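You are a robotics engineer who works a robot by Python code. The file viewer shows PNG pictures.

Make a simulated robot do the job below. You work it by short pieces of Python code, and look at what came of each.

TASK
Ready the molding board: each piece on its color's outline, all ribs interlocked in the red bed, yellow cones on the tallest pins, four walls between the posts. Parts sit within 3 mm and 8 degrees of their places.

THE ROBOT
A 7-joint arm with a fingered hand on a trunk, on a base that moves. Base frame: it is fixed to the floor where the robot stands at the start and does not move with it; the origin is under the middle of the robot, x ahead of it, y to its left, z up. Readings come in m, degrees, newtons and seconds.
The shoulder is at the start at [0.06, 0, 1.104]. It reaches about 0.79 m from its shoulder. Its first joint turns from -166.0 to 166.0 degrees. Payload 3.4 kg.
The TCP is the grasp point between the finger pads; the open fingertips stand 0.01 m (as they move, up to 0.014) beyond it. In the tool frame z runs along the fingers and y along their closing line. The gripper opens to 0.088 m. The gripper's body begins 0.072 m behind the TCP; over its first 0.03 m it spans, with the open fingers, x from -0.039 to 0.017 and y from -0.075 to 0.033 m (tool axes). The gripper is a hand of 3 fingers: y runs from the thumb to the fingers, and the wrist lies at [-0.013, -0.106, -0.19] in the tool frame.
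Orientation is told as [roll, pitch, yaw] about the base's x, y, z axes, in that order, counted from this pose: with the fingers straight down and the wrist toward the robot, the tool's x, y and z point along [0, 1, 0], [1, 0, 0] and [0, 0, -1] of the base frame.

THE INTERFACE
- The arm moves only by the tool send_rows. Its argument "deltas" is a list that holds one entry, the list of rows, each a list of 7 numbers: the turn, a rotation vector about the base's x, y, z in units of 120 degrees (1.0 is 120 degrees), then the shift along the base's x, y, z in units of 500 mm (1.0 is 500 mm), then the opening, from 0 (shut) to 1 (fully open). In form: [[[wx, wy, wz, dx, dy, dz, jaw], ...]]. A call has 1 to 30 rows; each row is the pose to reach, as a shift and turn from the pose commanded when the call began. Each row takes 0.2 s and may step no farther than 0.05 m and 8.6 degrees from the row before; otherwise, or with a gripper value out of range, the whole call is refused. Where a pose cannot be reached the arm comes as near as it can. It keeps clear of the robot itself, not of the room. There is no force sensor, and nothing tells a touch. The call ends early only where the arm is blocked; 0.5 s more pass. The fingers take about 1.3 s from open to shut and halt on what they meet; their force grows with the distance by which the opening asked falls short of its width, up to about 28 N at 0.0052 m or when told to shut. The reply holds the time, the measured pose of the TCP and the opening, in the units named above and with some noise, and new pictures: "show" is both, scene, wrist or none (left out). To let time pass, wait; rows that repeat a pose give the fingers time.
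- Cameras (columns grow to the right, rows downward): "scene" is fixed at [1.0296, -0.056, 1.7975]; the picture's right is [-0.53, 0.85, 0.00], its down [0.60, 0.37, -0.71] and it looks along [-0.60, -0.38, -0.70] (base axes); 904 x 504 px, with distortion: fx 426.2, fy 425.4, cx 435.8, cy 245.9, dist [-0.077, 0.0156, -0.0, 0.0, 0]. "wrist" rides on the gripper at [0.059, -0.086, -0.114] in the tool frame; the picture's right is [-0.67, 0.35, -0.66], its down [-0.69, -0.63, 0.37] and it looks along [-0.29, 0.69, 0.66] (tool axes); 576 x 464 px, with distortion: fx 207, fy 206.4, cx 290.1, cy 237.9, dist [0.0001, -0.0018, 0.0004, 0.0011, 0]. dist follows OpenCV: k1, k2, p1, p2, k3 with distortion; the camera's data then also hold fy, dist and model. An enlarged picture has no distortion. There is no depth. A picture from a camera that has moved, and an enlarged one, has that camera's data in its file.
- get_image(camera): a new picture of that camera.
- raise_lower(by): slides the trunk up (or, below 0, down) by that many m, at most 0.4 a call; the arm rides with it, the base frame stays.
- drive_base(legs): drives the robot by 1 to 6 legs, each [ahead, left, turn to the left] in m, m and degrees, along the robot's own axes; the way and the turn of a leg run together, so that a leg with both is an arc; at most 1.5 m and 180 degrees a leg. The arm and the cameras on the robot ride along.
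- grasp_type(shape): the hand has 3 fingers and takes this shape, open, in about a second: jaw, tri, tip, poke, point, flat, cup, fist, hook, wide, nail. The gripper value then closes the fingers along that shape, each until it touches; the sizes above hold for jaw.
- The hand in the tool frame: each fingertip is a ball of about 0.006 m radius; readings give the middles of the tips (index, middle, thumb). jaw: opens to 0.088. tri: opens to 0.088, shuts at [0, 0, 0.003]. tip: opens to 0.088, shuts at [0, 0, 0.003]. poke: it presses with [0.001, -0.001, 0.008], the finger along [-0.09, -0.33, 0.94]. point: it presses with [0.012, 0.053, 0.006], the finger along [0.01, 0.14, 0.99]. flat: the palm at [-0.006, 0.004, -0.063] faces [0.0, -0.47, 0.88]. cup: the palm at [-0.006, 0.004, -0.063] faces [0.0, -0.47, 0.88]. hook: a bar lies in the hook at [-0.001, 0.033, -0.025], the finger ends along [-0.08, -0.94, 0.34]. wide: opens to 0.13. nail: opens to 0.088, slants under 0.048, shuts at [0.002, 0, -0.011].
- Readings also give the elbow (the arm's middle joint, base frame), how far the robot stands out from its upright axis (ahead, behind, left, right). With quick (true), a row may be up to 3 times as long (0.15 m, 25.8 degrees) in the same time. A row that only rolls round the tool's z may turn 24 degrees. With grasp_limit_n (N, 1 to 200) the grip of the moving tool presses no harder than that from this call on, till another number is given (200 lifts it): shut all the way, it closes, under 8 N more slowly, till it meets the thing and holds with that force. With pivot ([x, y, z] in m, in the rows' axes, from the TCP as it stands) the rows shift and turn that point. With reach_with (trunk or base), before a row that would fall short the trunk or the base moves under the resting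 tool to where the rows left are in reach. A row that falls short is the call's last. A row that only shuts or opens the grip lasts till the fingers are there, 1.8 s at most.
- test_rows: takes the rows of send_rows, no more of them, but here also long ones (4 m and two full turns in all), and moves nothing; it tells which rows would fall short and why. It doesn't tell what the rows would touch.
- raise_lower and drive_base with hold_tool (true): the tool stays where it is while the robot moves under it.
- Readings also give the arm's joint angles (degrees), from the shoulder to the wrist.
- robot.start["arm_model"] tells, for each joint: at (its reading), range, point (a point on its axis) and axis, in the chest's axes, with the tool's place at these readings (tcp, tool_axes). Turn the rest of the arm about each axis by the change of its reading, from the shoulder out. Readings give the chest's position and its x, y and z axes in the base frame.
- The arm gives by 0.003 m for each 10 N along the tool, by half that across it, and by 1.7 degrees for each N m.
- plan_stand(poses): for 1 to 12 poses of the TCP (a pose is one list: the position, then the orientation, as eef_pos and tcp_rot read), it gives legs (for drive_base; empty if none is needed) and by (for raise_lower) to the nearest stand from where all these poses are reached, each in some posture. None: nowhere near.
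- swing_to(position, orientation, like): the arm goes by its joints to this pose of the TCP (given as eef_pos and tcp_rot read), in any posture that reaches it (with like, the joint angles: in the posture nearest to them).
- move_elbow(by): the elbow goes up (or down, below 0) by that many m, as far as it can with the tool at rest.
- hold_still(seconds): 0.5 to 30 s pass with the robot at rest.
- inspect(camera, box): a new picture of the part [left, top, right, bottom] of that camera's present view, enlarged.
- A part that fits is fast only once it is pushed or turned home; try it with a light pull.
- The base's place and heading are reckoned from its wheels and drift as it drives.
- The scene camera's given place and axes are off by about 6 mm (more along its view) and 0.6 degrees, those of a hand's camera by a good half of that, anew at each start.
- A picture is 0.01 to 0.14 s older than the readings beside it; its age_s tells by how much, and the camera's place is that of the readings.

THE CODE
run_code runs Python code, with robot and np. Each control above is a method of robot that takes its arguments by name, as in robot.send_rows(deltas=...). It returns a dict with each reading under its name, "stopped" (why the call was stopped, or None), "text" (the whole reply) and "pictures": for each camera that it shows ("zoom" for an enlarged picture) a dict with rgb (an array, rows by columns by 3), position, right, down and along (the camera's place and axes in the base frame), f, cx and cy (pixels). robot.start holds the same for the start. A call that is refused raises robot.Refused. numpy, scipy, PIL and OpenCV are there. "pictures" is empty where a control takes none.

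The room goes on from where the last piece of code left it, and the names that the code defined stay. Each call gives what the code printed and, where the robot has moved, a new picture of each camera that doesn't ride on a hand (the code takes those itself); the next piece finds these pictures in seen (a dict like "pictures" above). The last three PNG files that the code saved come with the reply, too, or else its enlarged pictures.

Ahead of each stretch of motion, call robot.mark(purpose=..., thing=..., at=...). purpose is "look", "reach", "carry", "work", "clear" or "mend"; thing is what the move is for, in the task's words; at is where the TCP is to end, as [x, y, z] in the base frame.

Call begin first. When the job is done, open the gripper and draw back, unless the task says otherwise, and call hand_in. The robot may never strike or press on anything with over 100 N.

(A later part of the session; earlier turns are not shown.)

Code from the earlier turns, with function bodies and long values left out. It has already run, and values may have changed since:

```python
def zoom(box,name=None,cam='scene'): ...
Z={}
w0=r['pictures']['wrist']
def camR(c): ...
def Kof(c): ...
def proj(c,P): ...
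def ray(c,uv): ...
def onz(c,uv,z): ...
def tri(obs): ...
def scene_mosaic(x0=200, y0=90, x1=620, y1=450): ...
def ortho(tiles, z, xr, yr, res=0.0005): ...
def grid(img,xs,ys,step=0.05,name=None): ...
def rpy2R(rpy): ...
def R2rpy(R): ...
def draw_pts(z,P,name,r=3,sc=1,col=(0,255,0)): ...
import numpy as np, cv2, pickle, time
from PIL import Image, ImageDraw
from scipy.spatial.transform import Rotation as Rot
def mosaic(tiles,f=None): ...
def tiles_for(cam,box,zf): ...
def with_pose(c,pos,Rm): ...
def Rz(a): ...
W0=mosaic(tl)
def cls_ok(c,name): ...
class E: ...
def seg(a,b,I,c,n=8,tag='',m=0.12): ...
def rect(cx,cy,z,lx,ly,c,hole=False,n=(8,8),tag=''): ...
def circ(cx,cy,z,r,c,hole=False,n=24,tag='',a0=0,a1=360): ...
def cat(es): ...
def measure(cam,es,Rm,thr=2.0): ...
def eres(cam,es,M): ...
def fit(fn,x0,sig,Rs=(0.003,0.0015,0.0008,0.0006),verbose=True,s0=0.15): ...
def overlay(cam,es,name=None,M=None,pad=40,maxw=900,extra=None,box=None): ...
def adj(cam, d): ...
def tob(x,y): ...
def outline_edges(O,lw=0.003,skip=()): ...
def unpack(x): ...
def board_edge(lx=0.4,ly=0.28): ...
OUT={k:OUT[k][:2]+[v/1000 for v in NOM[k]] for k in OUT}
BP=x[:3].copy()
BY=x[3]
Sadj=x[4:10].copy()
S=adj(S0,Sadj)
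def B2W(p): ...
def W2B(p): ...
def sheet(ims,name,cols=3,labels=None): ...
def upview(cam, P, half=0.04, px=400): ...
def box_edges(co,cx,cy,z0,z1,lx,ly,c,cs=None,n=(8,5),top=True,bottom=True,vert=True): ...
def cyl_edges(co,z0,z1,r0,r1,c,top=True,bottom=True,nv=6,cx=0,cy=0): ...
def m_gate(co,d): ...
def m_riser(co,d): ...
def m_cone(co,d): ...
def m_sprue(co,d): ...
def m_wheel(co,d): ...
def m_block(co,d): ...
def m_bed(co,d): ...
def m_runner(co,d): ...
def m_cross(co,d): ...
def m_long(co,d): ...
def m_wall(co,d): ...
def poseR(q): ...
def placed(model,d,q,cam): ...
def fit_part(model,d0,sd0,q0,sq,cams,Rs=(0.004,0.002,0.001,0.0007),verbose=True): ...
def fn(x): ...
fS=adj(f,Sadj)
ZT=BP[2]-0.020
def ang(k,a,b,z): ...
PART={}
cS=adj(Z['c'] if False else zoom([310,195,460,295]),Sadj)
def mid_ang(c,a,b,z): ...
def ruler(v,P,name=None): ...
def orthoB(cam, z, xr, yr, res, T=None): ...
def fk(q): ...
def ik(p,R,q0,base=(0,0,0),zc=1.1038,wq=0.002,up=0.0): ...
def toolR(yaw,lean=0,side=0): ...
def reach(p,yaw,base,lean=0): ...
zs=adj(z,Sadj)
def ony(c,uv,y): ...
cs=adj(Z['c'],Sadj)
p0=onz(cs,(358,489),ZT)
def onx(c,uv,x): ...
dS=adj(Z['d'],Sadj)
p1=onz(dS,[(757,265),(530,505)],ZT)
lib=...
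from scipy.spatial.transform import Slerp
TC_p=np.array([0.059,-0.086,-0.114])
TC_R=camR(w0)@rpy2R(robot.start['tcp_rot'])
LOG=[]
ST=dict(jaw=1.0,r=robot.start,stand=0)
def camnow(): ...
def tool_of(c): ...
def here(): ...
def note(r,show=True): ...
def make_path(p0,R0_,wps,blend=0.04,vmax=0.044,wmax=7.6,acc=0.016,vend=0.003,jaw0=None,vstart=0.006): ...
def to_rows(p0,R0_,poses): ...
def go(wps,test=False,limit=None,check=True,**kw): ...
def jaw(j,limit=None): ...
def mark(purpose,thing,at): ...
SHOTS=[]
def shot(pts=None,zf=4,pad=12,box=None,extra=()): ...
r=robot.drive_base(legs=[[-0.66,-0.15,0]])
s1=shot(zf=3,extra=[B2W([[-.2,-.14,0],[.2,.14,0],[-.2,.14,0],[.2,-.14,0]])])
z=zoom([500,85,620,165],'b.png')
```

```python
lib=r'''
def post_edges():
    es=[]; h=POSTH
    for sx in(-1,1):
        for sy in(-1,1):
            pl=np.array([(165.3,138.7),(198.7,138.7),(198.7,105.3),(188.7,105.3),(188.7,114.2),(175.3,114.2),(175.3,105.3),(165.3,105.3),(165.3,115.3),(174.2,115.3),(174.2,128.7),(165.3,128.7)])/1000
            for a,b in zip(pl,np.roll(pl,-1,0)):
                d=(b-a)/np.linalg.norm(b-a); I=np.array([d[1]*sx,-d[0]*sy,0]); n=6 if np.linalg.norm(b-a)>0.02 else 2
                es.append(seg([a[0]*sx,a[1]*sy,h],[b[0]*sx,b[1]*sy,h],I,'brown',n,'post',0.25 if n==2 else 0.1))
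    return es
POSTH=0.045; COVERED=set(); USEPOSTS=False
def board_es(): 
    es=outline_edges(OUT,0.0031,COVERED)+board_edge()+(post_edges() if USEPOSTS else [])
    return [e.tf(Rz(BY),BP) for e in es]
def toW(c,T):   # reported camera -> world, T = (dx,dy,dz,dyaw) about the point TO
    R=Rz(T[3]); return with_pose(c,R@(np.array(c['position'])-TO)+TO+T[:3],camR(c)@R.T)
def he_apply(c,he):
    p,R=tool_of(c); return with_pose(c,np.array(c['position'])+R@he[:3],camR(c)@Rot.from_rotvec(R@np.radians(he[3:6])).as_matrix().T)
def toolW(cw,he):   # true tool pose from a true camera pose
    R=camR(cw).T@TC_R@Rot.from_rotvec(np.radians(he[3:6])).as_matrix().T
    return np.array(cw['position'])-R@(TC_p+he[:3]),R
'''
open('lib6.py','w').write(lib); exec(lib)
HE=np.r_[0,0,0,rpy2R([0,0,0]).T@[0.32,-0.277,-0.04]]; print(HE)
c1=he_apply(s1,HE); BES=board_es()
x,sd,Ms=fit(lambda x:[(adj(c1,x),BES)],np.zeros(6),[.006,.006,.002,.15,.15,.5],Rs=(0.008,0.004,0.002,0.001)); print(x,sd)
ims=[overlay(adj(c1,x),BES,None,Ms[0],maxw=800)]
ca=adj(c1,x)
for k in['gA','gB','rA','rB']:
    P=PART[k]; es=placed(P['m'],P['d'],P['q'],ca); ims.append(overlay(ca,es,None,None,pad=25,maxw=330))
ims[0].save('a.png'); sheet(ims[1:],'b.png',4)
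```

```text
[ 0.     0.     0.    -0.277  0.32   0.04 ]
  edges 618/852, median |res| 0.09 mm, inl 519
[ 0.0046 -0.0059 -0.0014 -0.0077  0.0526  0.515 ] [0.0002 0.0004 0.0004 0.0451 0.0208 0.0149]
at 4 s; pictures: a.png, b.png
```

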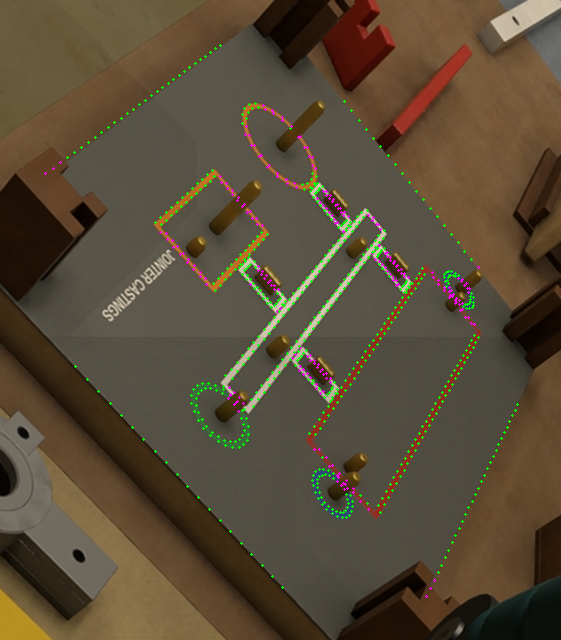

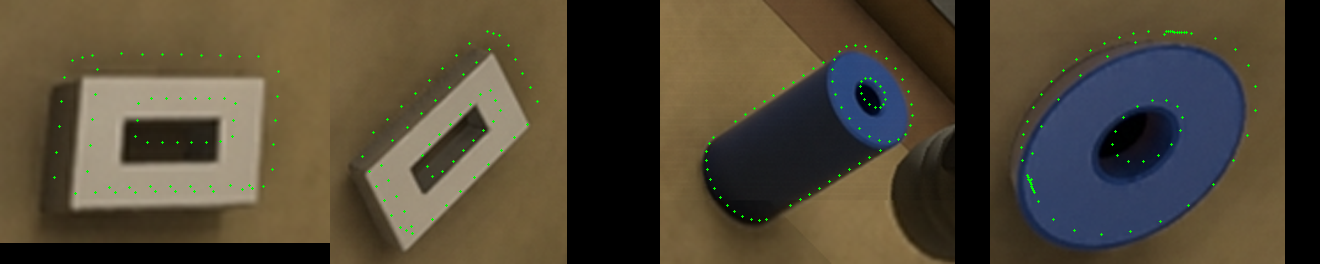

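```python
S1=adj(mosaic(tiles_for('scene',[430,90,600,245],6)),np.zeros(6))
ks=['gA','gB','rA','rB']
def shiftz(k,z):
    q=PART[k]['q'].copy(); o=S['position']; return np.r_[o+(q[:3]-o)*(z-o[2])/(q[2]-o[2]),q[3]]
q0={k:shiftz(k,ZT-0.002) for k in ks}
def fn(x):
    cw=adj(c1,x[:6]); cs=adj(S1,x[6:12]); zt=x[12]; ew=list(BES); es=list(BES)
    for i,k in enumerate(ks):
        q=np.r_[x[13+3*i:15+3*i],zt,x[15+3*i]]; d=x[25:30] if k[0]=='g' else x[30:33]
        ew+=placed(PART[k]['m'],d,q,cw); es+=placed(PART[k]['m'],d,q,cs)
    return [(cw,ew),(cs,es)]
x0=np.r_[x[:6],Sadj,ZT-0.002,np.concatenate([q0[k][[0,1,3]] for k in ks]),[.0294,.018,.012,.0155,.0062],[.0139,.054,.0045]]
sg=np.r_[.002,.002,.002,.15,.15,.3, .002,.002,.002,.1,.1,.1,.003,[.003,.003,2]*2,[.003,.003,0]*2,[.0005]*5,.0005,.002,.0005]
x,sd,Ms=fit(fn,x0,sg,Rs=(0.002,0.001,0.0007)); print(x[:6],x[6:12],Sadj,'\nzt',x[12]-BP[2],sd[12],'\n',x[13:25].reshape(4,3),x[25:]*1000)
ims=[]
for cam in (adj(c1,x[:6]),adj(S1,x[6:12])):
  for i,k in enumerate(ks):
    q=np.r_[x[13+3*i:15+3*i],x[12],x[15+3*i]]; d=x[25:30] if k[0]=='g' else x[30:33]
    ims.append(overlay(cam,placed(PART[k]['m'],d,q,cam),None,None,pad=15,maxw=330))
sheet(ims,'b.png',4); xB=x.copy()
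```

```text
edges 829/1122, median |res| 0.10 mm, inl 690
  edges 1015/1122, median |res| 0.06 mm, inl 900
[ 0.0047 -0.0061 -0.0009 -0.0265  0.0929  0.5413] [-0.0035  0.0131  0.0049  0.01   -0.2792 -0.0334] [-0.0036  0.0145  0.0042 -0.0383 -0.268  -0.0024] 
zt -0.021430253506319996 0.00010838467742111864 
 [[ -0.6794  -0.5832 121.9363]
 [ -0.7874  -0.6149 155.8443]
 [ -0.3768  -0.5706   0.    ]
 [ -0.8054  -0.4723   0.    ]] [29.3494 17.8624 11.6055 15.3936  6.1976 13.8044 53.9804  4.3753]
at 4 s; pictures: b.png
```

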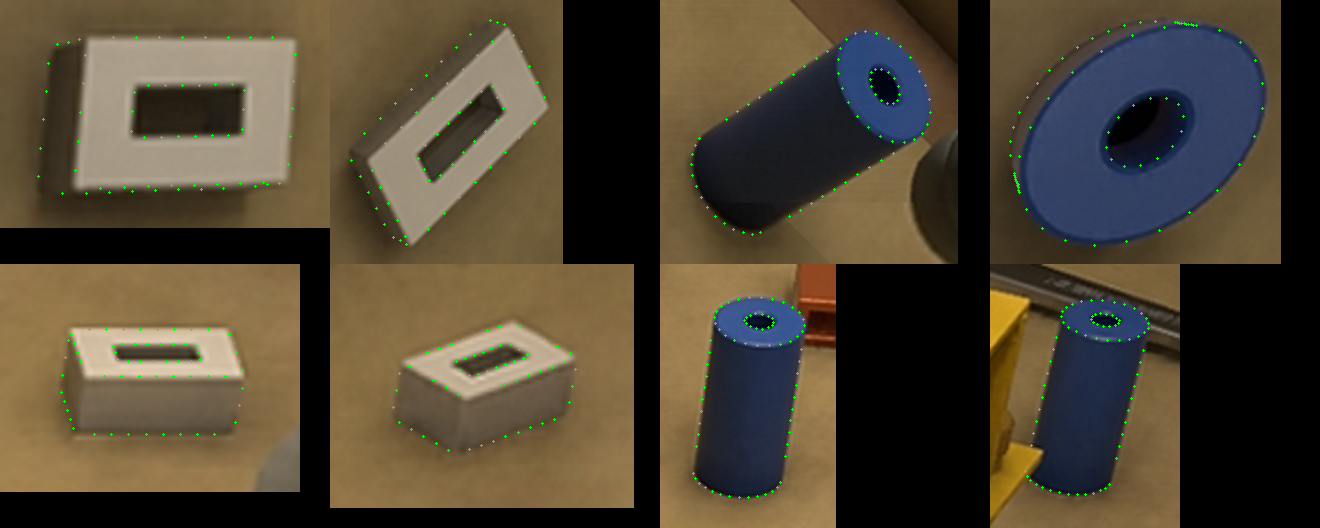

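```python
ZTold=ZT; ZT=BP[2]-0.0217
for k in PART: PART[k]['q']=shiftz(k,ZT)
DG=np.array([.02935,.01786,.0119,.0154,.0062]); DR=np.array([.01385,.0541,.0044])
for i,k in enumerate(ks): PART[k]['q']=np.r_[xB[13+3*i:15+3*i],ZT,xB[15+3*i]]; PART[k]['d']=DG if k[0]=='g' else DR
for k in('gC','gD'): PART[k]['d']=DG
lib=r'''
def setT(cr,cw):
    """stand transform from a reported (hand-eye corrected) camera and its true pose"""
    D=camR(cw).T@camR(cr); psi=np.degrees(Rot.from_matrix(D).as_rotvec()[2]); ST['psi']=psi; ST['t']=np.array(cw['position'])-Rz(psi)@np.array(cr['position'])
def repW(c):
    c=he_apply(c,HE); R=Rz(ST['psi']); return with_pose(c,R@np.array(c['position'])+ST['t'],camR(c)@R.T)
def camW_cmd(c):
    p,R=ST['p'],ST['R']; Rc=(R@Rot.from_rotvec(np.radians(HE[3:6])).as_matrix()@TC_R.T).T
    return with_pose(c,p+R@(TC_p+HE[:3]),Rc)
def note(r,show=True):
    ST['r']=r; c=camnow(); p,R=toolW(repW(c),HE)
    LOG.append(dict(r={k:v for k,v in r.items() if k not in('pictures','text')},cam={k:v for k,v in c.items() if k!='rgb'},stand=ST['stand'],cp=ST['cp'].copy(),cR=ST['cR'].copy()))
    pe=Rz(ST['psi'])@np.array(r['eef_pos'])+ST['t']
    if show: print('t %.1f'%r['time_s'],'est',ST['p'],np.round(R2rpy(ST['R']),1),'| cam-est',np.round((p-ST['p'])*1000,1),'eef-est',np.round((pe-ST['p'])*1000,1),'rot',np.round(np.degrees(Rot.from_matrix(R@ST['R'].T).as_rotvec()),2),'w',r['width'],'q',np.round(r['joint angles']).astype(int),'STOPPED: %s'%r['stopped'] if r['stopped'] else '')
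    return p,R
def to_rows(p0,R0_,poses):
    rows=[]; Q=Rz(-ST['psi'])
    for p,R,j in poses:
        w=Q@np.degrees(Rot.from_matrix(R@R0_.T).as_rotvec())/120
        rows.append([float(x) for x in np.r_[w,Q@(p-p0)/0.5,np.clip(j,0,1)]])
    return rows
def send(poses,limit=None,test=False,check=True):
    p0,R0_=ST['p'],ST['R']; rows=to_rows(p0,R0_,poses)
    if test or check:
        sub=rows if len(rows)<=30 else [rows[int(i)] for i in np.linspace(0,len(rows)-1,30)]
        t=robot.test_rows(deltas=[sub])['text']
        if test: print(len(rows),'rows;',t.split('\n')[0]); return poses
        if not t.startswith('every row'): raise RuntimeError(t)
    if len(rows)>30: raise RuntimeError('%d rows'%len(rows))
    a=dict(deltas=[rows])
    if limit: a['grasp_limit_n']=limit
    r=robot.send_rows(**a); ST['jaw']=rows[-1][6]; l=np.array(rows[-1])
    ST['cp']=ST['cp']+l[3:6]*0.5; ST['cR']=Rot.from_rotvec(np.radians(l[:3]*120)).as_matrix()@ST['cR']
    ST['p'],ST['R']=poses[-1][0].copy(),poses[-1][1].copy(); note(r); return r
def go(wps,test=False,limit=None,check=True,then=None,**kw):
    poses=make_path(ST['p'],ST['R'],wps,**kw)
    if then is not None: poses.append((poses[-1][0],poses[-1][1],then))
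    return send(poses,limit,test,check)
def jaw(j,limit=None): 
    r=send([(ST['p'],ST['R'],j)],limit,check=False); print('   tips',r['fingertips']); return r
def rep(p): return (np.array(p)-ST['t'])@Rz(ST['psi'])
def mark(purpose,thing,at): robot.mark(purpose=purpose,thing=thing,at=[round(float(v),4) for v in rep(at)])
def shot(groups,zf=6,pad=10):
    """enlarged wrist picture over groups of world points; comes back with the estimated true camera pose"""
    c=camnow(); cw=camW_cmd(c); tl=[]
    for g in groups:
        z=zf
        if isinstance(g,tuple): g,z=g
        g=np.atleast_2d(g); k=(g-cw['position'])@camR(cw)[2]>0.02; uv=proj(cw,g[k]); uv=uv[(uv[:,0]>0)&(uv[:,0]<576)&(uv[:,1]>0)&(uv[:,1]<464)]
        if len(uv): tl+=tiles_for('wrist',np.r_[uv.min(0)-pad,uv.max(0)+pad],z)
    m=mosaic(tl); m['full']=c['rgb']; m['rep']={k:v for k,v in c.items() if k!='rgb'}; m['stand']=ST['stand']; m['tips']=np.array(ST['r']['fingertips']); m['width']=ST['r']['width']; m['log']=len(LOG)-1
    return camW_cmd(m)
def sshot(P,pad=8):
    uv=proj(adj(robot.start['pictures']['scene'],Sadj),P); return adj(mosaic(tiles_for('scene',np.r_[uv.min(0)-pad,uv.max(0)+pad],6)),Sadj)
def pts_of(es): return np.vstack([e.P for e in es])
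def part_pts(k,q=None):
    P=PART[k]; return pts_of(placed(P['m'],P['d'],P['q'] if q is None else q,S))
VIS=[]
def accept(cw,tag=''):
    p,R=toolW(cw,HE); print('   seen - est',np.round((p-ST['p'])*1000,2),'mm',np.round(np.degrees(Rot.from_matrix(R@ST['R'].T).as_rotvec()),2))
    VIS.append(dict(pos=np.array(cw['position']),R=camR(cw),log=len(LOG)-1,tag=tag)); ST['p'],ST['R']=p,R
'''
open('lib7.py','w').write(lib); exec(lib)
cw=adj(c1,xB[:6]); setT(c1,cw); ST['p'],ST['R']=toolW(cw,HE); ST['cp'],ST['cR']=tool_of(s1); note(ST['r']); accept(cw,'far')
q=PART['gA']['q']; R=toolR(q[3]-90); gp=np.r_[q[:2],ZT+0.016]
mark('reach','white gate',gp)
go([(gp+[-0.005,0,0.12],R,0.39),(gp+[0,0,0.03],R,0.39)],blend=0.06)
print(ST['r']['fingertips'])
```

```text
t 4.1 est [-0.7155 -0.498   1.1626] [-0.1 -0.1  0.1] | cam-est [0.2 0.1 0.1] eef-est [-0.5 -0.7 -0.1] rot [ 0.03 -0.09 -0.  ] w 0.0875 q [ -10  -32 -107   78    6   98  -98] 
   seen - est [0. 0. 0.] mm [0. 0. 0.]
t 5.4 est [-0.6794 -0.5832  0.9072] [ 0.   0.  31.9] | cam-est [-23.1  51.2 189.2] eef-est [-23.9  51.5 189.4] rot [  0.29  -0.5  -19.29] w 0.0478 q [ -29  -38 -125   75    5   96 -111] STOPPED: stopped in row 5: the arm was blocked (arm near the robot's body); the commanded pose is now the measured one
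[[0.0053, 0.0296, 0.0032], [-0.0087, 0.0279, 0.003], [0.0002, -0.0307, 0.0029]]
at 6 s; pictures: scene
```

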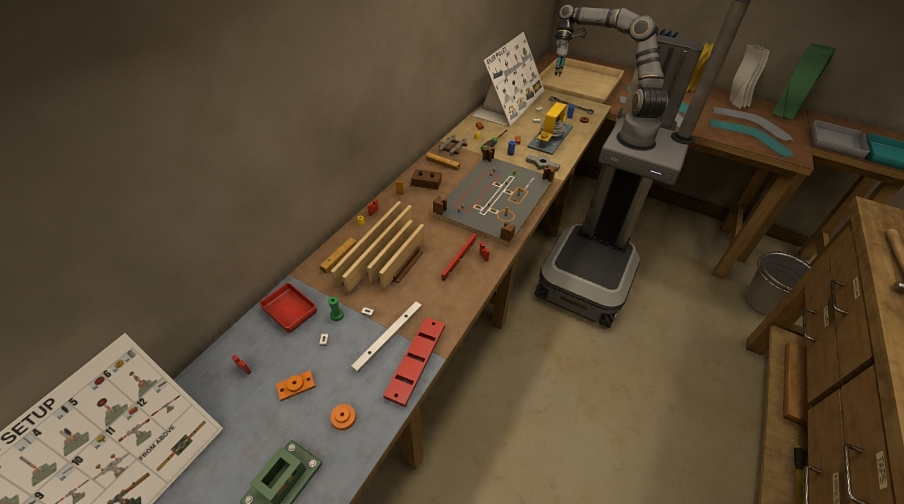

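```python
print(ST['r']['text'])
def resync():
    c=camnow(); p,R=toolW(repW(c),HE); r=ST['r']; pe=Rz(ST['psi'])@np.array(r['eef_pos'])+ST['t']; Re=Rz(ST['psi'])@rpy2R(r['tcp_rot'])
    ST['p']=p; ST['R']=R; ST['cp'],ST['cR']=tool_of(c); ST['jaw']=r['width']/0.088
    LOG[-1]['cp'],LOG[-1]['cR']=ST['cp'].copy(),ST['cR'].copy(); LOG[-1]['resync']=True
resync()
def baseW():
    b=ST['r']['robot x, y, heading']; p=Rz(ST['psi'])@[b[0],b[1],0]+ST['t']; return (p[0],p[1],b[2]+ST['psi'])
qn=np.array(ST['r']['joint angles']); B=baseW(); print(B)
tp=gp+[-0.005,0,0.19]
for seed in ([106,45,0,70,20,100,-130],[110,45,10,70,10,100,-130],[100,45,-10,70,30,100,-130]):
    q1,e,pts=ik(tp,R,np.array(seed,float),B,wq=0.01); print(np.round(q1,1),e,pts[3])
q1,e,pts=ik(tp,R,np.array([106,45,0,70,20,100,-130.]),B,wq=0.01)
for u in np.linspace(0,1,9):
    a,Bm,pts=fk(qn+(q1-qn)*u); o=np.array([B[0],B[1],1.104]); print(a+o,np.round(R2rpy(Bm)),pts[3],pts[5]+o)
z=zoom([520,0,760,190],'a.png')
```

```text
time_s: 5.4
eef_pos: [-0.7089, -0.5265, 1.0975]
tcp_rot: [-0.1, -0.6, 12.2]
width: 0.0478
shape: jaw
fingertips: [[0.0053, 0.0296, 0.0032], [-0.0087, 0.0279, 0.003], [0.0002, -0.0307, 0.0029]]
joint angles: [-29.0, -37.7, -125.1, 74.6, 4.6, 96.4, -111.2]
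elbow: [-0.7444, -0.2558, 1.2955]
joints allow a turn about the tool's z of: [260.0, 0.0]
trunk travel left (down, up): [-0.577, 0.013]
robot x, y, heading: [-0.6661, -0.1448, -0.3]
stands out: [0.274, 0.279, 0.273, 0.46]
chest position: [-0.6683, -0.1472, 1.1046]
chest axes: [[1.0, -0.0057, 0.0015], [0.0057, 1.0, -0.0007], [-0.0015, 0.0007, 1.0]]
stopped in row 5: the arm was blocked (arm near the robot's body); the commanded pose is now the measured one
(np.float64(-0.664127169915248), np.float64(-0.14959413037060557), np.float64(0.24127716163579732))
[ 109.9   47.3    2.9   48.7   22.9  111.8 -135.8] 0.0021093765886163176 [-0.6728 -0.3522  1.2555]
[ 114.7   47.8   13.4   48.7   16.5  110.7 -132.7] 0.0020903973412415766 [-0.6842 -0.3488  1.2543]
[ 104.8   47.5   -8.1   48.7   29.5  113.2 -138.9] 0.0021248465769857883 [-0.6609 -0.3562  1.2551]
[-0.7019 -0.5295  1.0987] [-0. -0. 13.] [-0.0774 -0.1092  0.1945] [-0.8038 -0.5649  1.2879]
[-0.7214 -0.517   1.2071] [-14.   7.  10.] [-0.0574 -0.0576  0.2272] [-0.807  -0.4982  1.4064]
[-0.7091 -0.4967  1.2868] [-22.  18.   9.] [-0.0165 -0.0265  0.2496] [-0.7636 -0.4443  1.491 ]
[-0.6745 -0.4915  1.3246] [-24.  28.  10.] [ 0.0316 -0.0234  0.2602] [-0.6948 -0.4289  1.5322]
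[-0.6394 -0.5092  1.3172] [-18.  36.  17.] [ 0.0717 -0.0477  0.2583] [-0.6326 -0.4587  1.5289]
[-0.6228 -0.5408  1.2714] [-7. 36. 26.] [ 0.0908 -0.0914  0.2448] [-0.6043 -0.5194  1.4873]
[-0.63   -0.5694  1.2021] [ 2. 29. 33.] [ 0.0821 -0.1409  0.221 ] [-0.6222 -0.5858  1.4191]
[-0.6542 -0.5835  1.1281] [ 4. 16. 34.] [ 0.0462 -0.1819  0.1891] [-0.6819 -0.6341  1.3381]
[-0.6863 -0.5831  1.0674] [-0.  0. 32.] [-0.0095 -0.2025  0.1517] [-0.7697 -0.6495  1.2573]
at 6 s; pictures: a.png
```

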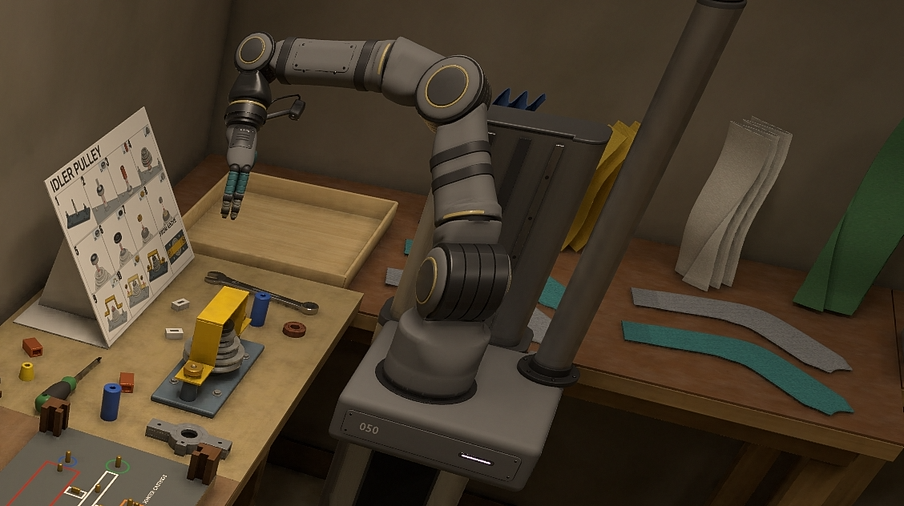

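```python
def swing(p,R,like):
    Q=Rz(-ST['psi']); r=robot.swing_to(position=[float(v) for v in rep(p)],orientation=[float(v) for v in R2rpy(Q@R)],like=[float(v) for v in like])
    ST['p'],ST['R']=np.array(p),R; ST['cp'],ST['cR']=rep(p),Q@R; note(r); LOG[-1]['resync']=True; return r
src=open('lib7.py').read().replace("ST['p'],ST['R']=poses[-1][0].copy(),poses[-1][1].copy(); note(r); return r","ST['p'],ST['R']=poses[-1][0].copy(),poses[-1][1].copy(); note(r)\n    if r['stopped']: resync(); raise RuntimeError('stopped: '+r['stopped'])\n    return r")
open('lib7.py','w').write(src); _V=VIS; exec(src); VIS=_V
tp=gp+[-0.005,0.004,0.195]; Rm=toolR(24)
q1,e,pts=ik(tp,Rm,np.array([104,45,0,70,20,100,-130.]),B,wq=0.01); print(q1,e)
try:
    r=swing(tp,Rm,q1); print(r['text'])
except robot.Refused as ex: print('refused',ex)
```

```text
[ 110.6961   42.8737    1.383    55.2196   26.4242  107.2622 -131.0356] 0.0011372207998276537
t 9.9 est [-0.6844 -0.5792  1.0722] [ 0.  0. 24.] | cam-est [-1.4  1.  -1.6] eef-est [ 0.2 -0.8 -0.7] rot [ 0.01  0.04 -0.18] w 0.0402 q [ 110   42    1   57   27  107 -131] 
time_s: 9.9
eef_pos: [-0.6903, -0.575, 1.0724]
tcp_rot: [-0.1, 0.1, 23.3]
width: 0.0402
shape: jaw
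fingertips: [[0.0053, 0.0259, 0.0047], [-0.0091, 0.0271, 0.0025], [0.0006, -0.027, 0.0028]]
joint angles: [110.1, 41.5, 0.6, 57.2, 26.7, 106.6, -131.4]
elbow: [-0.6755, -0.3375, 1.2792]
trunk travel left (down, up): [-0.577, 0.013]
robot x, y, heading: [-0.6661, -0.1449, -0.3]
stands out: [0.274, 0.279, 0.273, 0.533]
chest position: [-0.6678, -0.1483, 1.1035]
chest axes: [[1.0, -0.0058, 0.0013], [0.0058, 1.0, 0.0004], [-0.0013, -0.0004, 1.0]]
at 10 s; pictures: scene
```

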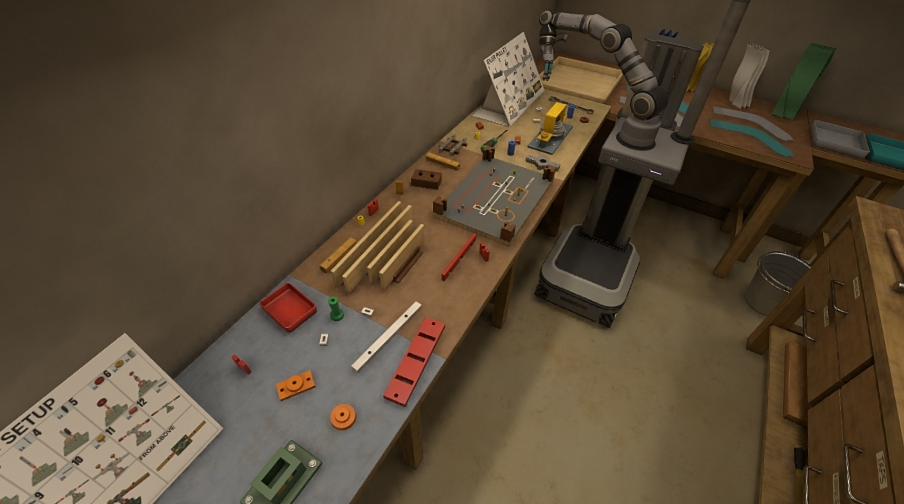

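```python
ST['jaw']=0.457
lib=r'''
def loc(c,parts=(),board=True,sig=(.0015,.0015,.0015,.15,.15,.2),Rs=(0.003,0.0015,0.0008),show=None,free=0.0003,verbose=True,extra=()):
    """true pose of a wrist shot from the board and from parts whose pose is known to `free`"""
    BES=(board_es() if board else [])+list(extra)
    def fn(x):
        cw=adj(c,x[:6]); es=list(BES)
        for i,k in enumerate(parts):
            P=PART[k]; q=P['q'].copy(); q[:4]+=x[6+4*i:10+4*i]; es+=placed(P['m'],P['d'],q,cw)
        return [(cw,es)]
    sg=np.r_[sig,np.concatenate([[free,free,0.0002,0 if PART[k]['m'] in ROUND else free*1500] for k in parts]) if parts else []]
    x,sd,Ms=fit(fn,np.zeros(len(sg)),sg,Rs,verbose)
    if verbose: print('   cam',np.round(x[:3]*1000,2),np.round(x[3:6],2),'sd',np.round(sd[:3]*1000,2),np.round(sd[3:6],2),{k:np.round(x[6+4*i:10+4*i]*[1000,1000,1000,1],2).tolist() for i,k in enumerate(parts)})
    cw,es=fn(x)[0]
    if show: overlay(cw,es,show,Ms[0],maxw=800)
    ST['dq']={k:x[6+4*i:10+4*i] for i,k in enumerate(parts)}
    return cw
ROUND=(m_riser,m_cone,m_sprue,m_wheel)
BOARDPTS=B2W([[x,y,0] for x in np.linspace(-.2,.2,9) for y in np.linspace(-.14,.14,7)])
'''
open('lib8.py','w').write(lib); exec(lib)
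c=shot([BOARDPTS,part_pts('gA'),part_pts('gB'),part_pts('rA'),part_pts('rB')])
cw=loc(c,['gA','gB','rA','rB'],show='a.png'); accept(cw,'far')
mark('reach','white gate',gp)
go([(gp+[0,0,0.10],R,0.39),(gp+[0,0,0.025],R,0.39)],blend=0.05); print(ST['r']['fingertips'])
c=shot([part_pts('gA'),part_pts('rA'),BOARDPTS,ST['p']+np.array([[x,y,z] for x in(-.03,.03) for y in(-.03,.03) for z in (-0.01,0.02)])])
cw=loc(c,['gA','rA'],show='b.png')
```

```text
edges 485/1122, median |res| 0.09 mm, inl 408
   cam [-0.51  0.87 -1.34] [ 0.02  0.08 -0.14] sd [0.17 0.37 0.25] [0.06 0.02 0.01] {'gA': [-0.15, -0.0, -0.06, 0.01], 'gB': [-0.08, -0.2, -0.02, -0.05], 'rA': [0.0, -0.0, -0.0, 0.0], 'rB': [0.24, -0.09, -0.01, 0.0]}
   seen - est [-0.72  0.65 -1.49] mm [ 0.02  0.08 -0.14]
t 12.0 est [-0.6794 -0.5832  0.9022] [ 0.   0.  31.9] | cam-est [1.6 0.1 1. ] eef-est [ 0.2 -1.3  2.1] rot [ 0.09 -0.13 -0.02] w 0.0353 q [ 108   56    1   64   22   90 -145] 
[[0.0051, 0.0229, 0.0035], [-0.0093, 0.0235, 0.003], [0.0001, -0.0242, 0.002]]
  edges 388/987, median |res| 0.07 mm, inl 303
   cam [1.45 0.65 0.15] [ 0.01 -0.16  0.05] sd [0.51 0.25 0.31] [0.05 0.02 0.02] {'gA': [0.01, 0.04, -0.0, 0.01], 'rA': [0.0, 0.0, 0.0, 0.0]}
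at 12 s; pictures: scene, a.png, b.png
```

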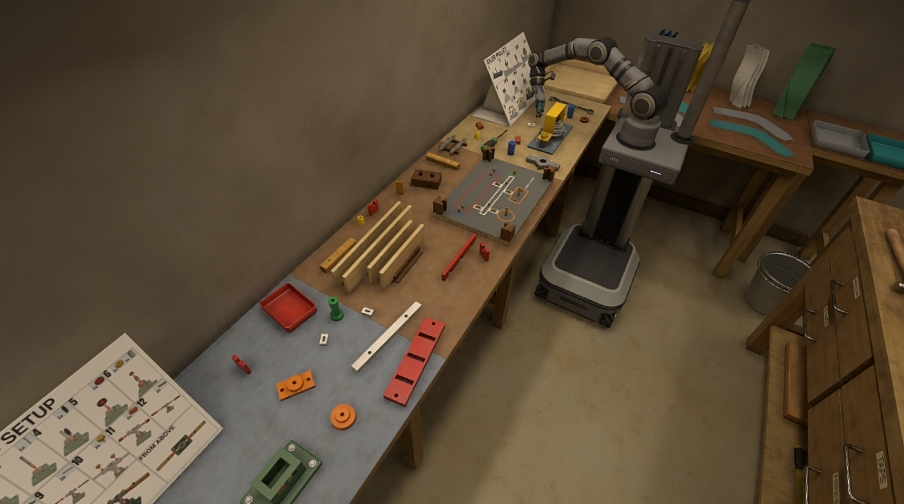

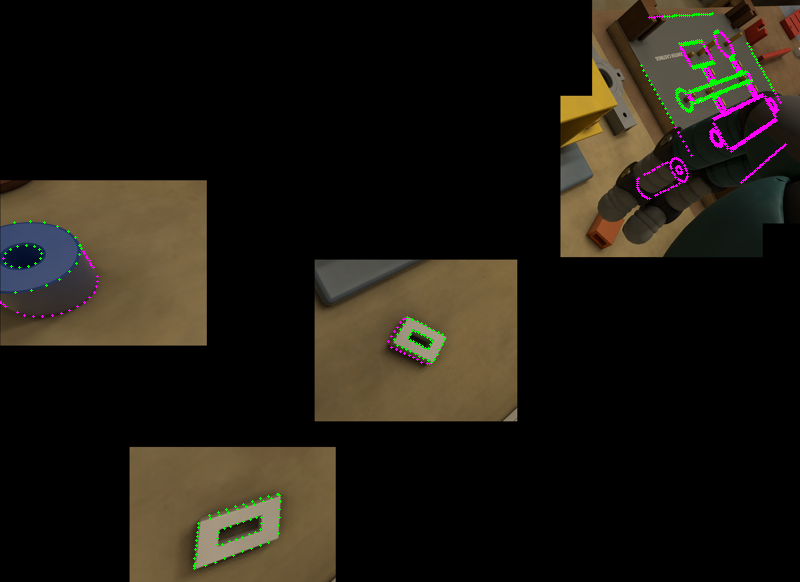

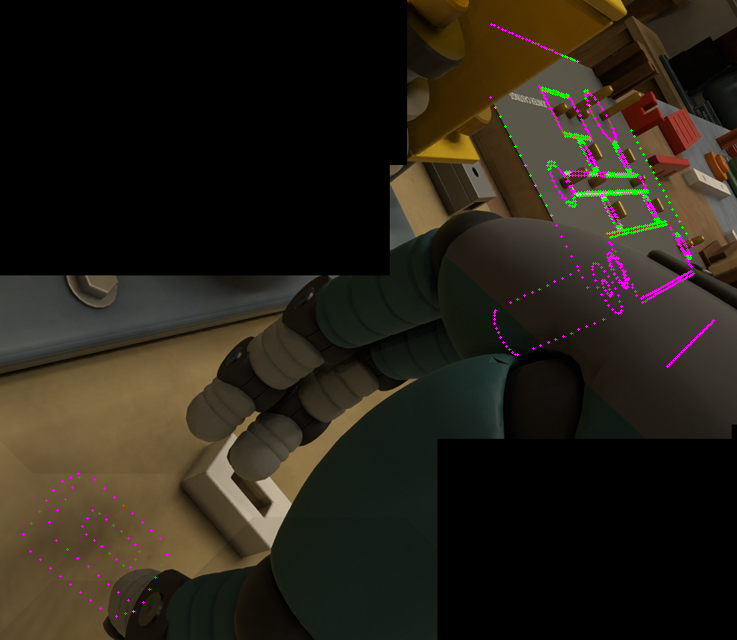

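```python
z=zoom([480,80,630,164],'a.png')
Image.fromarray(c['full']).resize((1152,928),Image.LANCZOS).save('b.png')
print(ST['r']['text'])
```

```text
time_s: 12.0
eef_pos: [-0.6853, -0.5795, 0.9052]
tcp_rot: [-0.1, -0.1, 31.6]
width: 0.0353
shape: jaw
fingertips: [[0.0051, 0.0229, 0.0035], [-0.0093, 0.0235, 0.003], [0.0001, -0.0242, 0.002]]
joint angles: [108.4, 56.3, 1.2, 63.6, 22.2, 89.8, -145.3]
elbow: [-0.6822, -0.3715, 1.2201]
joints allow a turn about the tool's z of: [120.0, -60.0]
trunk travel left (down, up): [-0.577, 0.013]
robot x, y, heading: [-0.6661, -0.1449, -0.3]
stands out: [0.274, 0.279, 0.273, 0.554]
chest position: [-0.6678, -0.1484, 1.1035]
chest axes: [[1.0, -0.0058, 0.0012], [0.0058, 1.0, 0.0004], [-0.0012, -0.0004, 1.0]]
at 12 s; pictures: a.png, b.png
```

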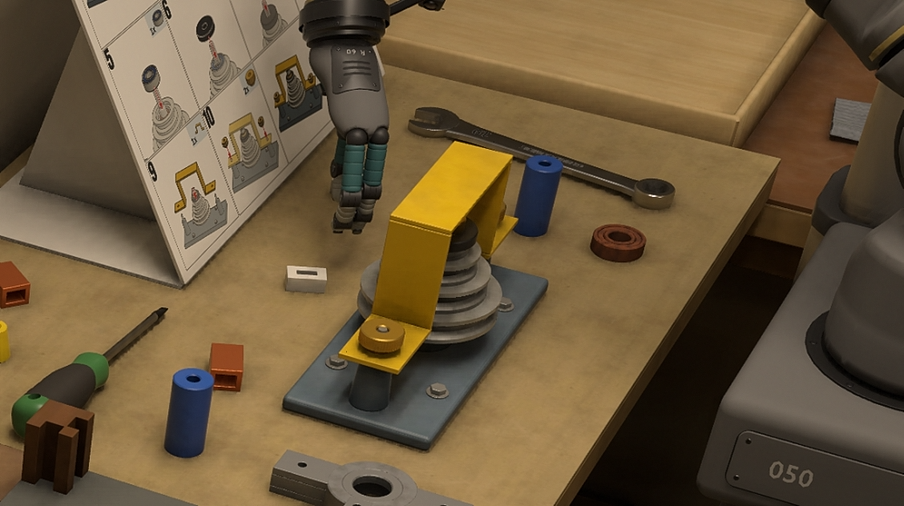

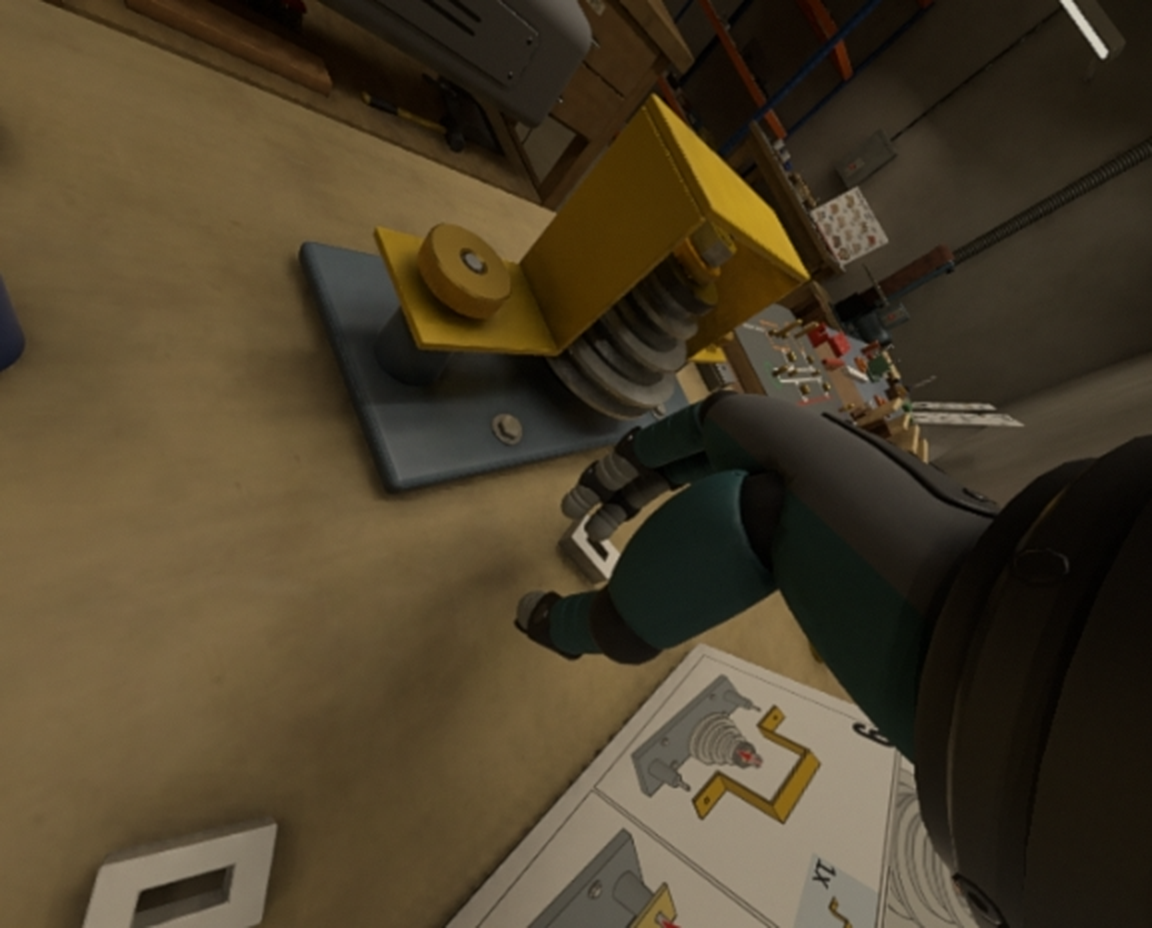

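```python
zs=adj(z,Sadj); p=onz(zs,[(306,272),(287,266),(325,267)],ZT+0.012); print(p, np.degrees(np.arctan2(*(p[2]-p[1])[1::-1])))
PART['gA']['q']=np.r_[p[0][:2],ZT,np.degrees(np.arctan2(*(p[2]-p[1])[1::-1]))]
sc=sshot(part_pts('gA'),20)
qq,dd,sd,Ms,ce=fit_part(m_gate,DG,np.zeros(5),PART['gA']['q'],[.003,.003,0,5],[sc]); print(qq); PART['gA']['q']=qq
c=shot([part_pts('gA'),part_pts('gB'),BOARDPTS])
cw=loc(c,['gB'],show=None)
qq,dd,sd,Ms,ce=fit_part(m_gate,DG,np.zeros(5),PART['gA']['q'],[.003,.003,0,5],[sc,cw]); print(qq,sd[:4]); PART['gA']['q']=qq
sheet([overlay(cc,es,None,M,pad=40,maxw=450) for (cc,es),M in zip(ce,Ms)],'a.png',2)
now=seen['scene']['rgb'].astype(float); old=robot.start['pictures']['scene']['rgb'].astype(float)
Image.fromarray(np.clip(np.abs(now-old)*3,0,255).astype(np.uint8)[60:480,200:640]).resize((880,840)).save('b.png')
```

```text
[[-0.6282 -0.5875  0.8732]
 [-0.6291 -0.6034  0.8732]
 [-0.6429 -0.5783  0.8732]] 118.737426126458
  edges 62/63, median |res| 0.09 mm, inl 52
[ -0.6281  -0.5869   0.8612 114.6672]
  edges 418/910, median |res| 0.08 mm, inl 325
   cam [1.19 0.77 0.19] [ 0.01 -0.16  0.04] sd [0.26 0.21 0.22] [0.04 0.01 0.01] {'gB': [0.06, -0.17, -0.02, -0.09]}
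  edges 62/63, median |res| 0.10 mm, inl 48
  edges 24/63, median |res| 0.61 mm, inl 1
[ -0.6283  -0.5869   0.8612 113.8148] [0.0001 0.0001 0.     0.6577]
at 12 s; pictures: a.png, b.png
```

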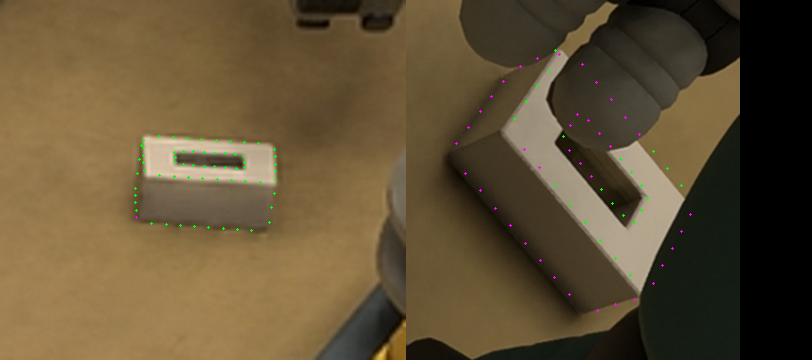

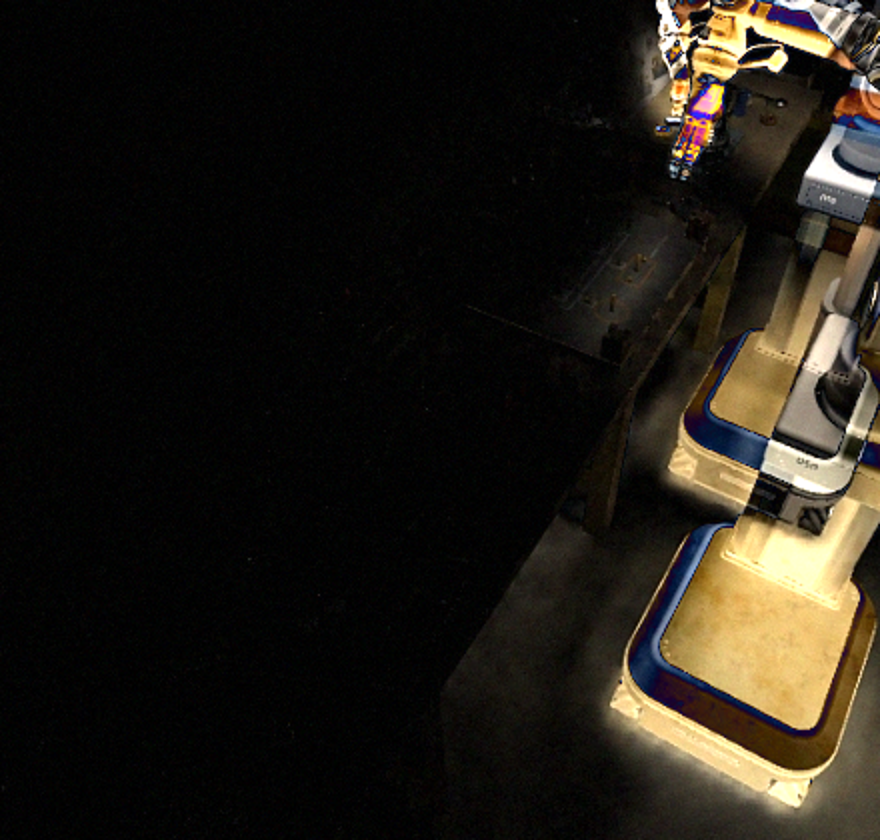

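```python
accept(cw,'far')
qq,dd,sd,Ms,ce=fit_part(m_gate,DG,np.zeros(5),PART['gA']['q'],[.003,.003,0,5],[cw],Rs=(0.002,0.001,0.0006)); print(qq,sd[:4]); PART['gA']['q']=qq
im0=overlay(cw,ce[0][1],None,Ms[0],pad=40,maxw=500)
def tipview(cw,maxw=700):
    p,R=toolW(cw,HE); T=cw['tips']@R.T+p; es=[]
    for t in T:
        a=t-cw['position']; a/=np.linalg.norm(a); u=np.cross(a,[0,0,1.]); u/=np.linalg.norm(u); v=np.cross(a,u); an=np.linspace(0,2*np.pi,30)[:,None]; d=np.cos(an)*u+np.sin(an)*v
        es.append(E(t+0.006*d,-np.sin(an)*u+np.cos(an)*v,-d,'any'))
    return overlay(cw,es,None,None,pad=40,maxw=maxw)
def tippts(): return np.vstack([np.array(ST['r']['fingertips'])@ST['R'].T+ST['p']+d for d in np.vstack([np.eye(3),-np.eye(3)])*0.008])
ct=shot([tippts()]); im1=tipview(ct,800)
st_=sshot(tippts(),10); T=ct['tips']@ST['R'].T+ST['p']
draw_pts(st_,T,'b.png',0.006,1); im2=Image.open('b.png'); u=proj(st_,T).mean(0); im2=im2.crop((u[0]-70,u[1]-70,u[0]+70,u[1]+70)).resize((560,560),Image.BICUBIC); im2.save('b.png')
im0.save('a.png'); im1.save('c.png')
```

```text
seen - est [1.51 0.87 0.48] mm [ 0.01 -0.16  0.04]
  edges 31/63, median |res| 0.02 mm, inl 28
[ -0.6296  -0.5867   0.8612 114.5095] [0.0001 0.0001 0.     0.5863]
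at 12 s; pictures: b.png, a.png, c.png
```

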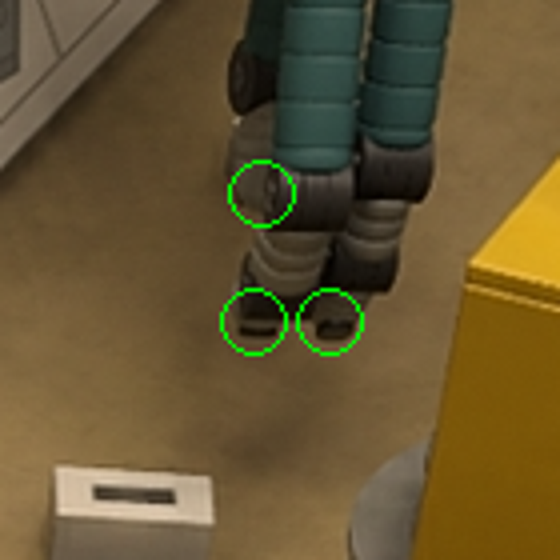

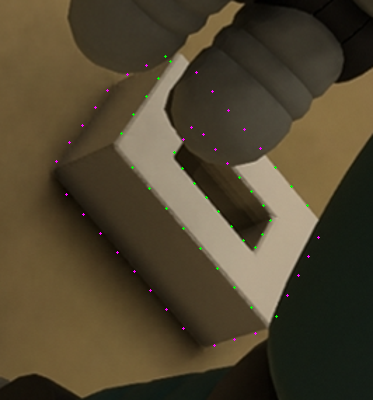

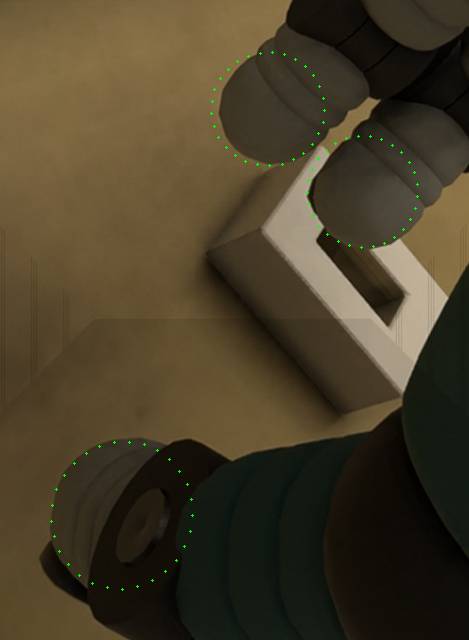

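```python
q=PART['gA']['q']; R=toolR(q[3]-90); gp=np.r_[q[:2],ZT+0.0103]-R@[-0.001,-0.0005,0]
mark('reach','white gate',gp)
go([(gp+[0,0,0.028],R,None,0.02),(gp,R,None,0.012)],blend=0.012)
c=shot([part_pts('gA'),part_pts('gB'),BOARDPTS,tippts()])
cw=loc(c,['gA','gB'])
overlay(cw,placed(m_gate,DG,PART['gA']['q'],cw),'a.png',None,pad=120,maxw=600,extra=c['tips']@ST['R'].T+ST['p'])
```

```text
t 13.8 est [-0.6296 -0.5856  0.8715] [ 0.   0.  24.5] | cam-est [-0.2 -1.3  0.4] eef-est [-0.8 -0.5  2.6] rot [ 0.08  0.04 -0.07] w 0.0353 q [ 105   56    2   71   27   79 -139] 
  edges 464/978, median |res| 0.07 mm, inl 377
   cam [1.76 0.1  0.3 ] [ 0.1   0.02 -0.01] sd [0.31 0.19 0.17] [0.03 0.01 0.02] {'gA': [0.0, 0.0, 0.0, 0.0], 'gB': [0.0, 0.0, 0.0, 0.0]}
at 14 s; pictures: scene, a.png
```

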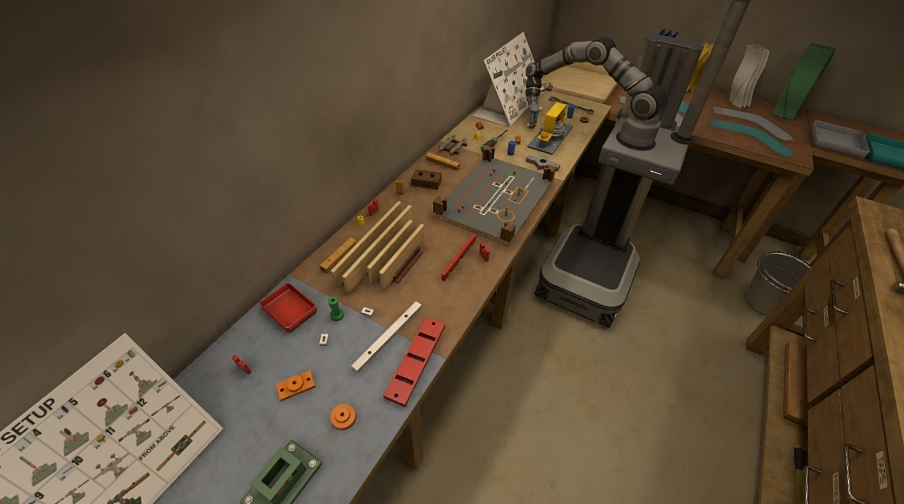

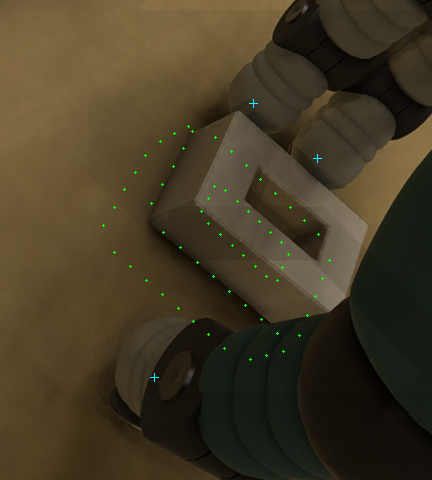

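```python
def search(model,d,q0,cams,span=0.01,step=0.002,yaws=(0,),Rm=0.0012):
    best=[]
    for dx in np.arange(-span,span+1e-6,step):
        for dy in np.arange(-span,span+1e-6,step):
            for a in yaws:
                q=np.array(q0,float); q[:2]+=[dx,dy]; q[3]+=a; s=0
                for cc in cams:
                    es=placed(model,d,q,cc); M=measure(cc,es,Rm); s+=np.exp(-(eres(cc,es,M)/1.0)**2).sum()
                best.append((s,q))
    best.sort(key=lambda t:-t[0]); return best[0][1],best[0][0]
src=open('lib2.py').read().replace("if name=='white': return (r>125)&(b/r>0.62)&(g/r>0.8)","if name=='white': return (r>85)&(b/r>0.62)&(g/r>0.78)&((r>125)|(r/g>1.1))").replace("(r>50)&(b/r>0.6)&(g/r>0.8)","(r>35)&(b/r>0.48)&(g/r>0.72)")
open('lib2.py','w').write(src); exec(src)
sc=sshot(part_pts('gA'),14)
qs,s_=search(m_gate,DG,PART['gA']['q'],[cw]); print(qs,s_)
qq,dd,sd,Ms,ce=fit_part(m_gate,DG,np.zeros(5),qs,[.003,.003,0,5],[cw],Rs=(0.002,0.001,0.0006)); print(qq,sd[:4])
sheet([overlay(cc,placed(m_gate,DG,qq,cc),None,None,pad=60,maxw=550) for cc in (cw,sc)],'a.png',2)
p,Rr=toolW(cw,HE); print('gate in tool',Rr.T@(qq[:3]-p), c['rgb'].shape, seen['scene']['age_s'])
```

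```text
[ -0.6196  -0.5887   0.8612 114.5095] 37.81936156986487
  edges 53/63, median |res| 0.06 mm, inl 39
[ -0.6208  -0.5879   0.8612 117.5635] [0.0001 0.0001 0.     0.4901]
gate in tool [-0.0053  0.0054  0.0105] (2401, 2531, 3) 0.091
at 14 s; pictures: a.png
```

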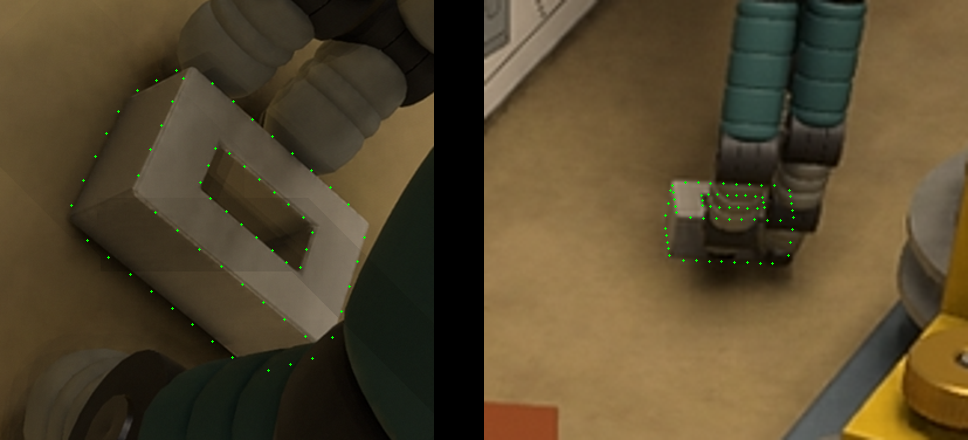

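```python
accept(cw,'far'); PART['gA']['q']=qq
q=qq; R=toolR(q[3]-90); gp=np.r_[q[:2],ZT+0.0103]-R@[-0.001,-0.0005,0]
mark('reach','white gate',gp)
go([(gp,R,None,0.006)],then=0.0,limit=10); print(ST['r']['fingertips'])
c=shot([part_pts('gA'),part_pts('gB'),BOARDPTS,tippts()])
cw=loc(c,['gB'])
qq,dd,sd,Ms,ce=fit_part(m_gate,DG,np.zeros(5),np.r_[PART['gA']['q'],0,0],[.003,.003,0.0003,5,1,1],[cw],Rs=(0.002,0.001,0.0006)); print(qq,sd[:6])
overlay(cw,ce[0][1],'a.png',Ms[0],pad=100,maxw=600,extra=c['tips']@ST['R'].T+ST['p'])
p,Rr=toolW(cw,HE); print('gate in tool',Rr.T@(qq[:3]-p))
```

```text
seen - est [1.71 0.3  0.23] mm [ 0.1   0.02 -0.01]
t 16.7 est [-0.6208 -0.5868  0.8715] [ 0.   0.  27.6] | cam-est [-1.  -2.  -0.5] eef-est [-2.1 -0.6  1.3] rot [ 0.12 -0.18  0.18] w 0.0141 q [ 104   57    3   69   26   80 -140] 
[[0.0044, 0.0105, 0.0044], [-0.0087, 0.0104, 0.0034], [-0.0006, -0.0158, 0.0025]]
  edges 493/915, median |res| 0.08 mm, inl 377
   cam [-0.74 -0.36 -0.66] [ 0.11 -0.18  0.19] sd [0.31 0.19 0.17] [0.03 0.01 0.02] {'gB': [0.0, 0.0, 0.0, 0.0]}
  edges 16/63, median |res| 0.05 mm, inl 16
[ -0.621   -0.5884   0.8612 119.0025   0.0541   0.4653] [0.0003 0.0001 0.0003 1.1537 0.975  0.5713]
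gate in tool [-0.0016 -0.0008  0.01  ]
at 17 s; pictures: scene, a.png
```

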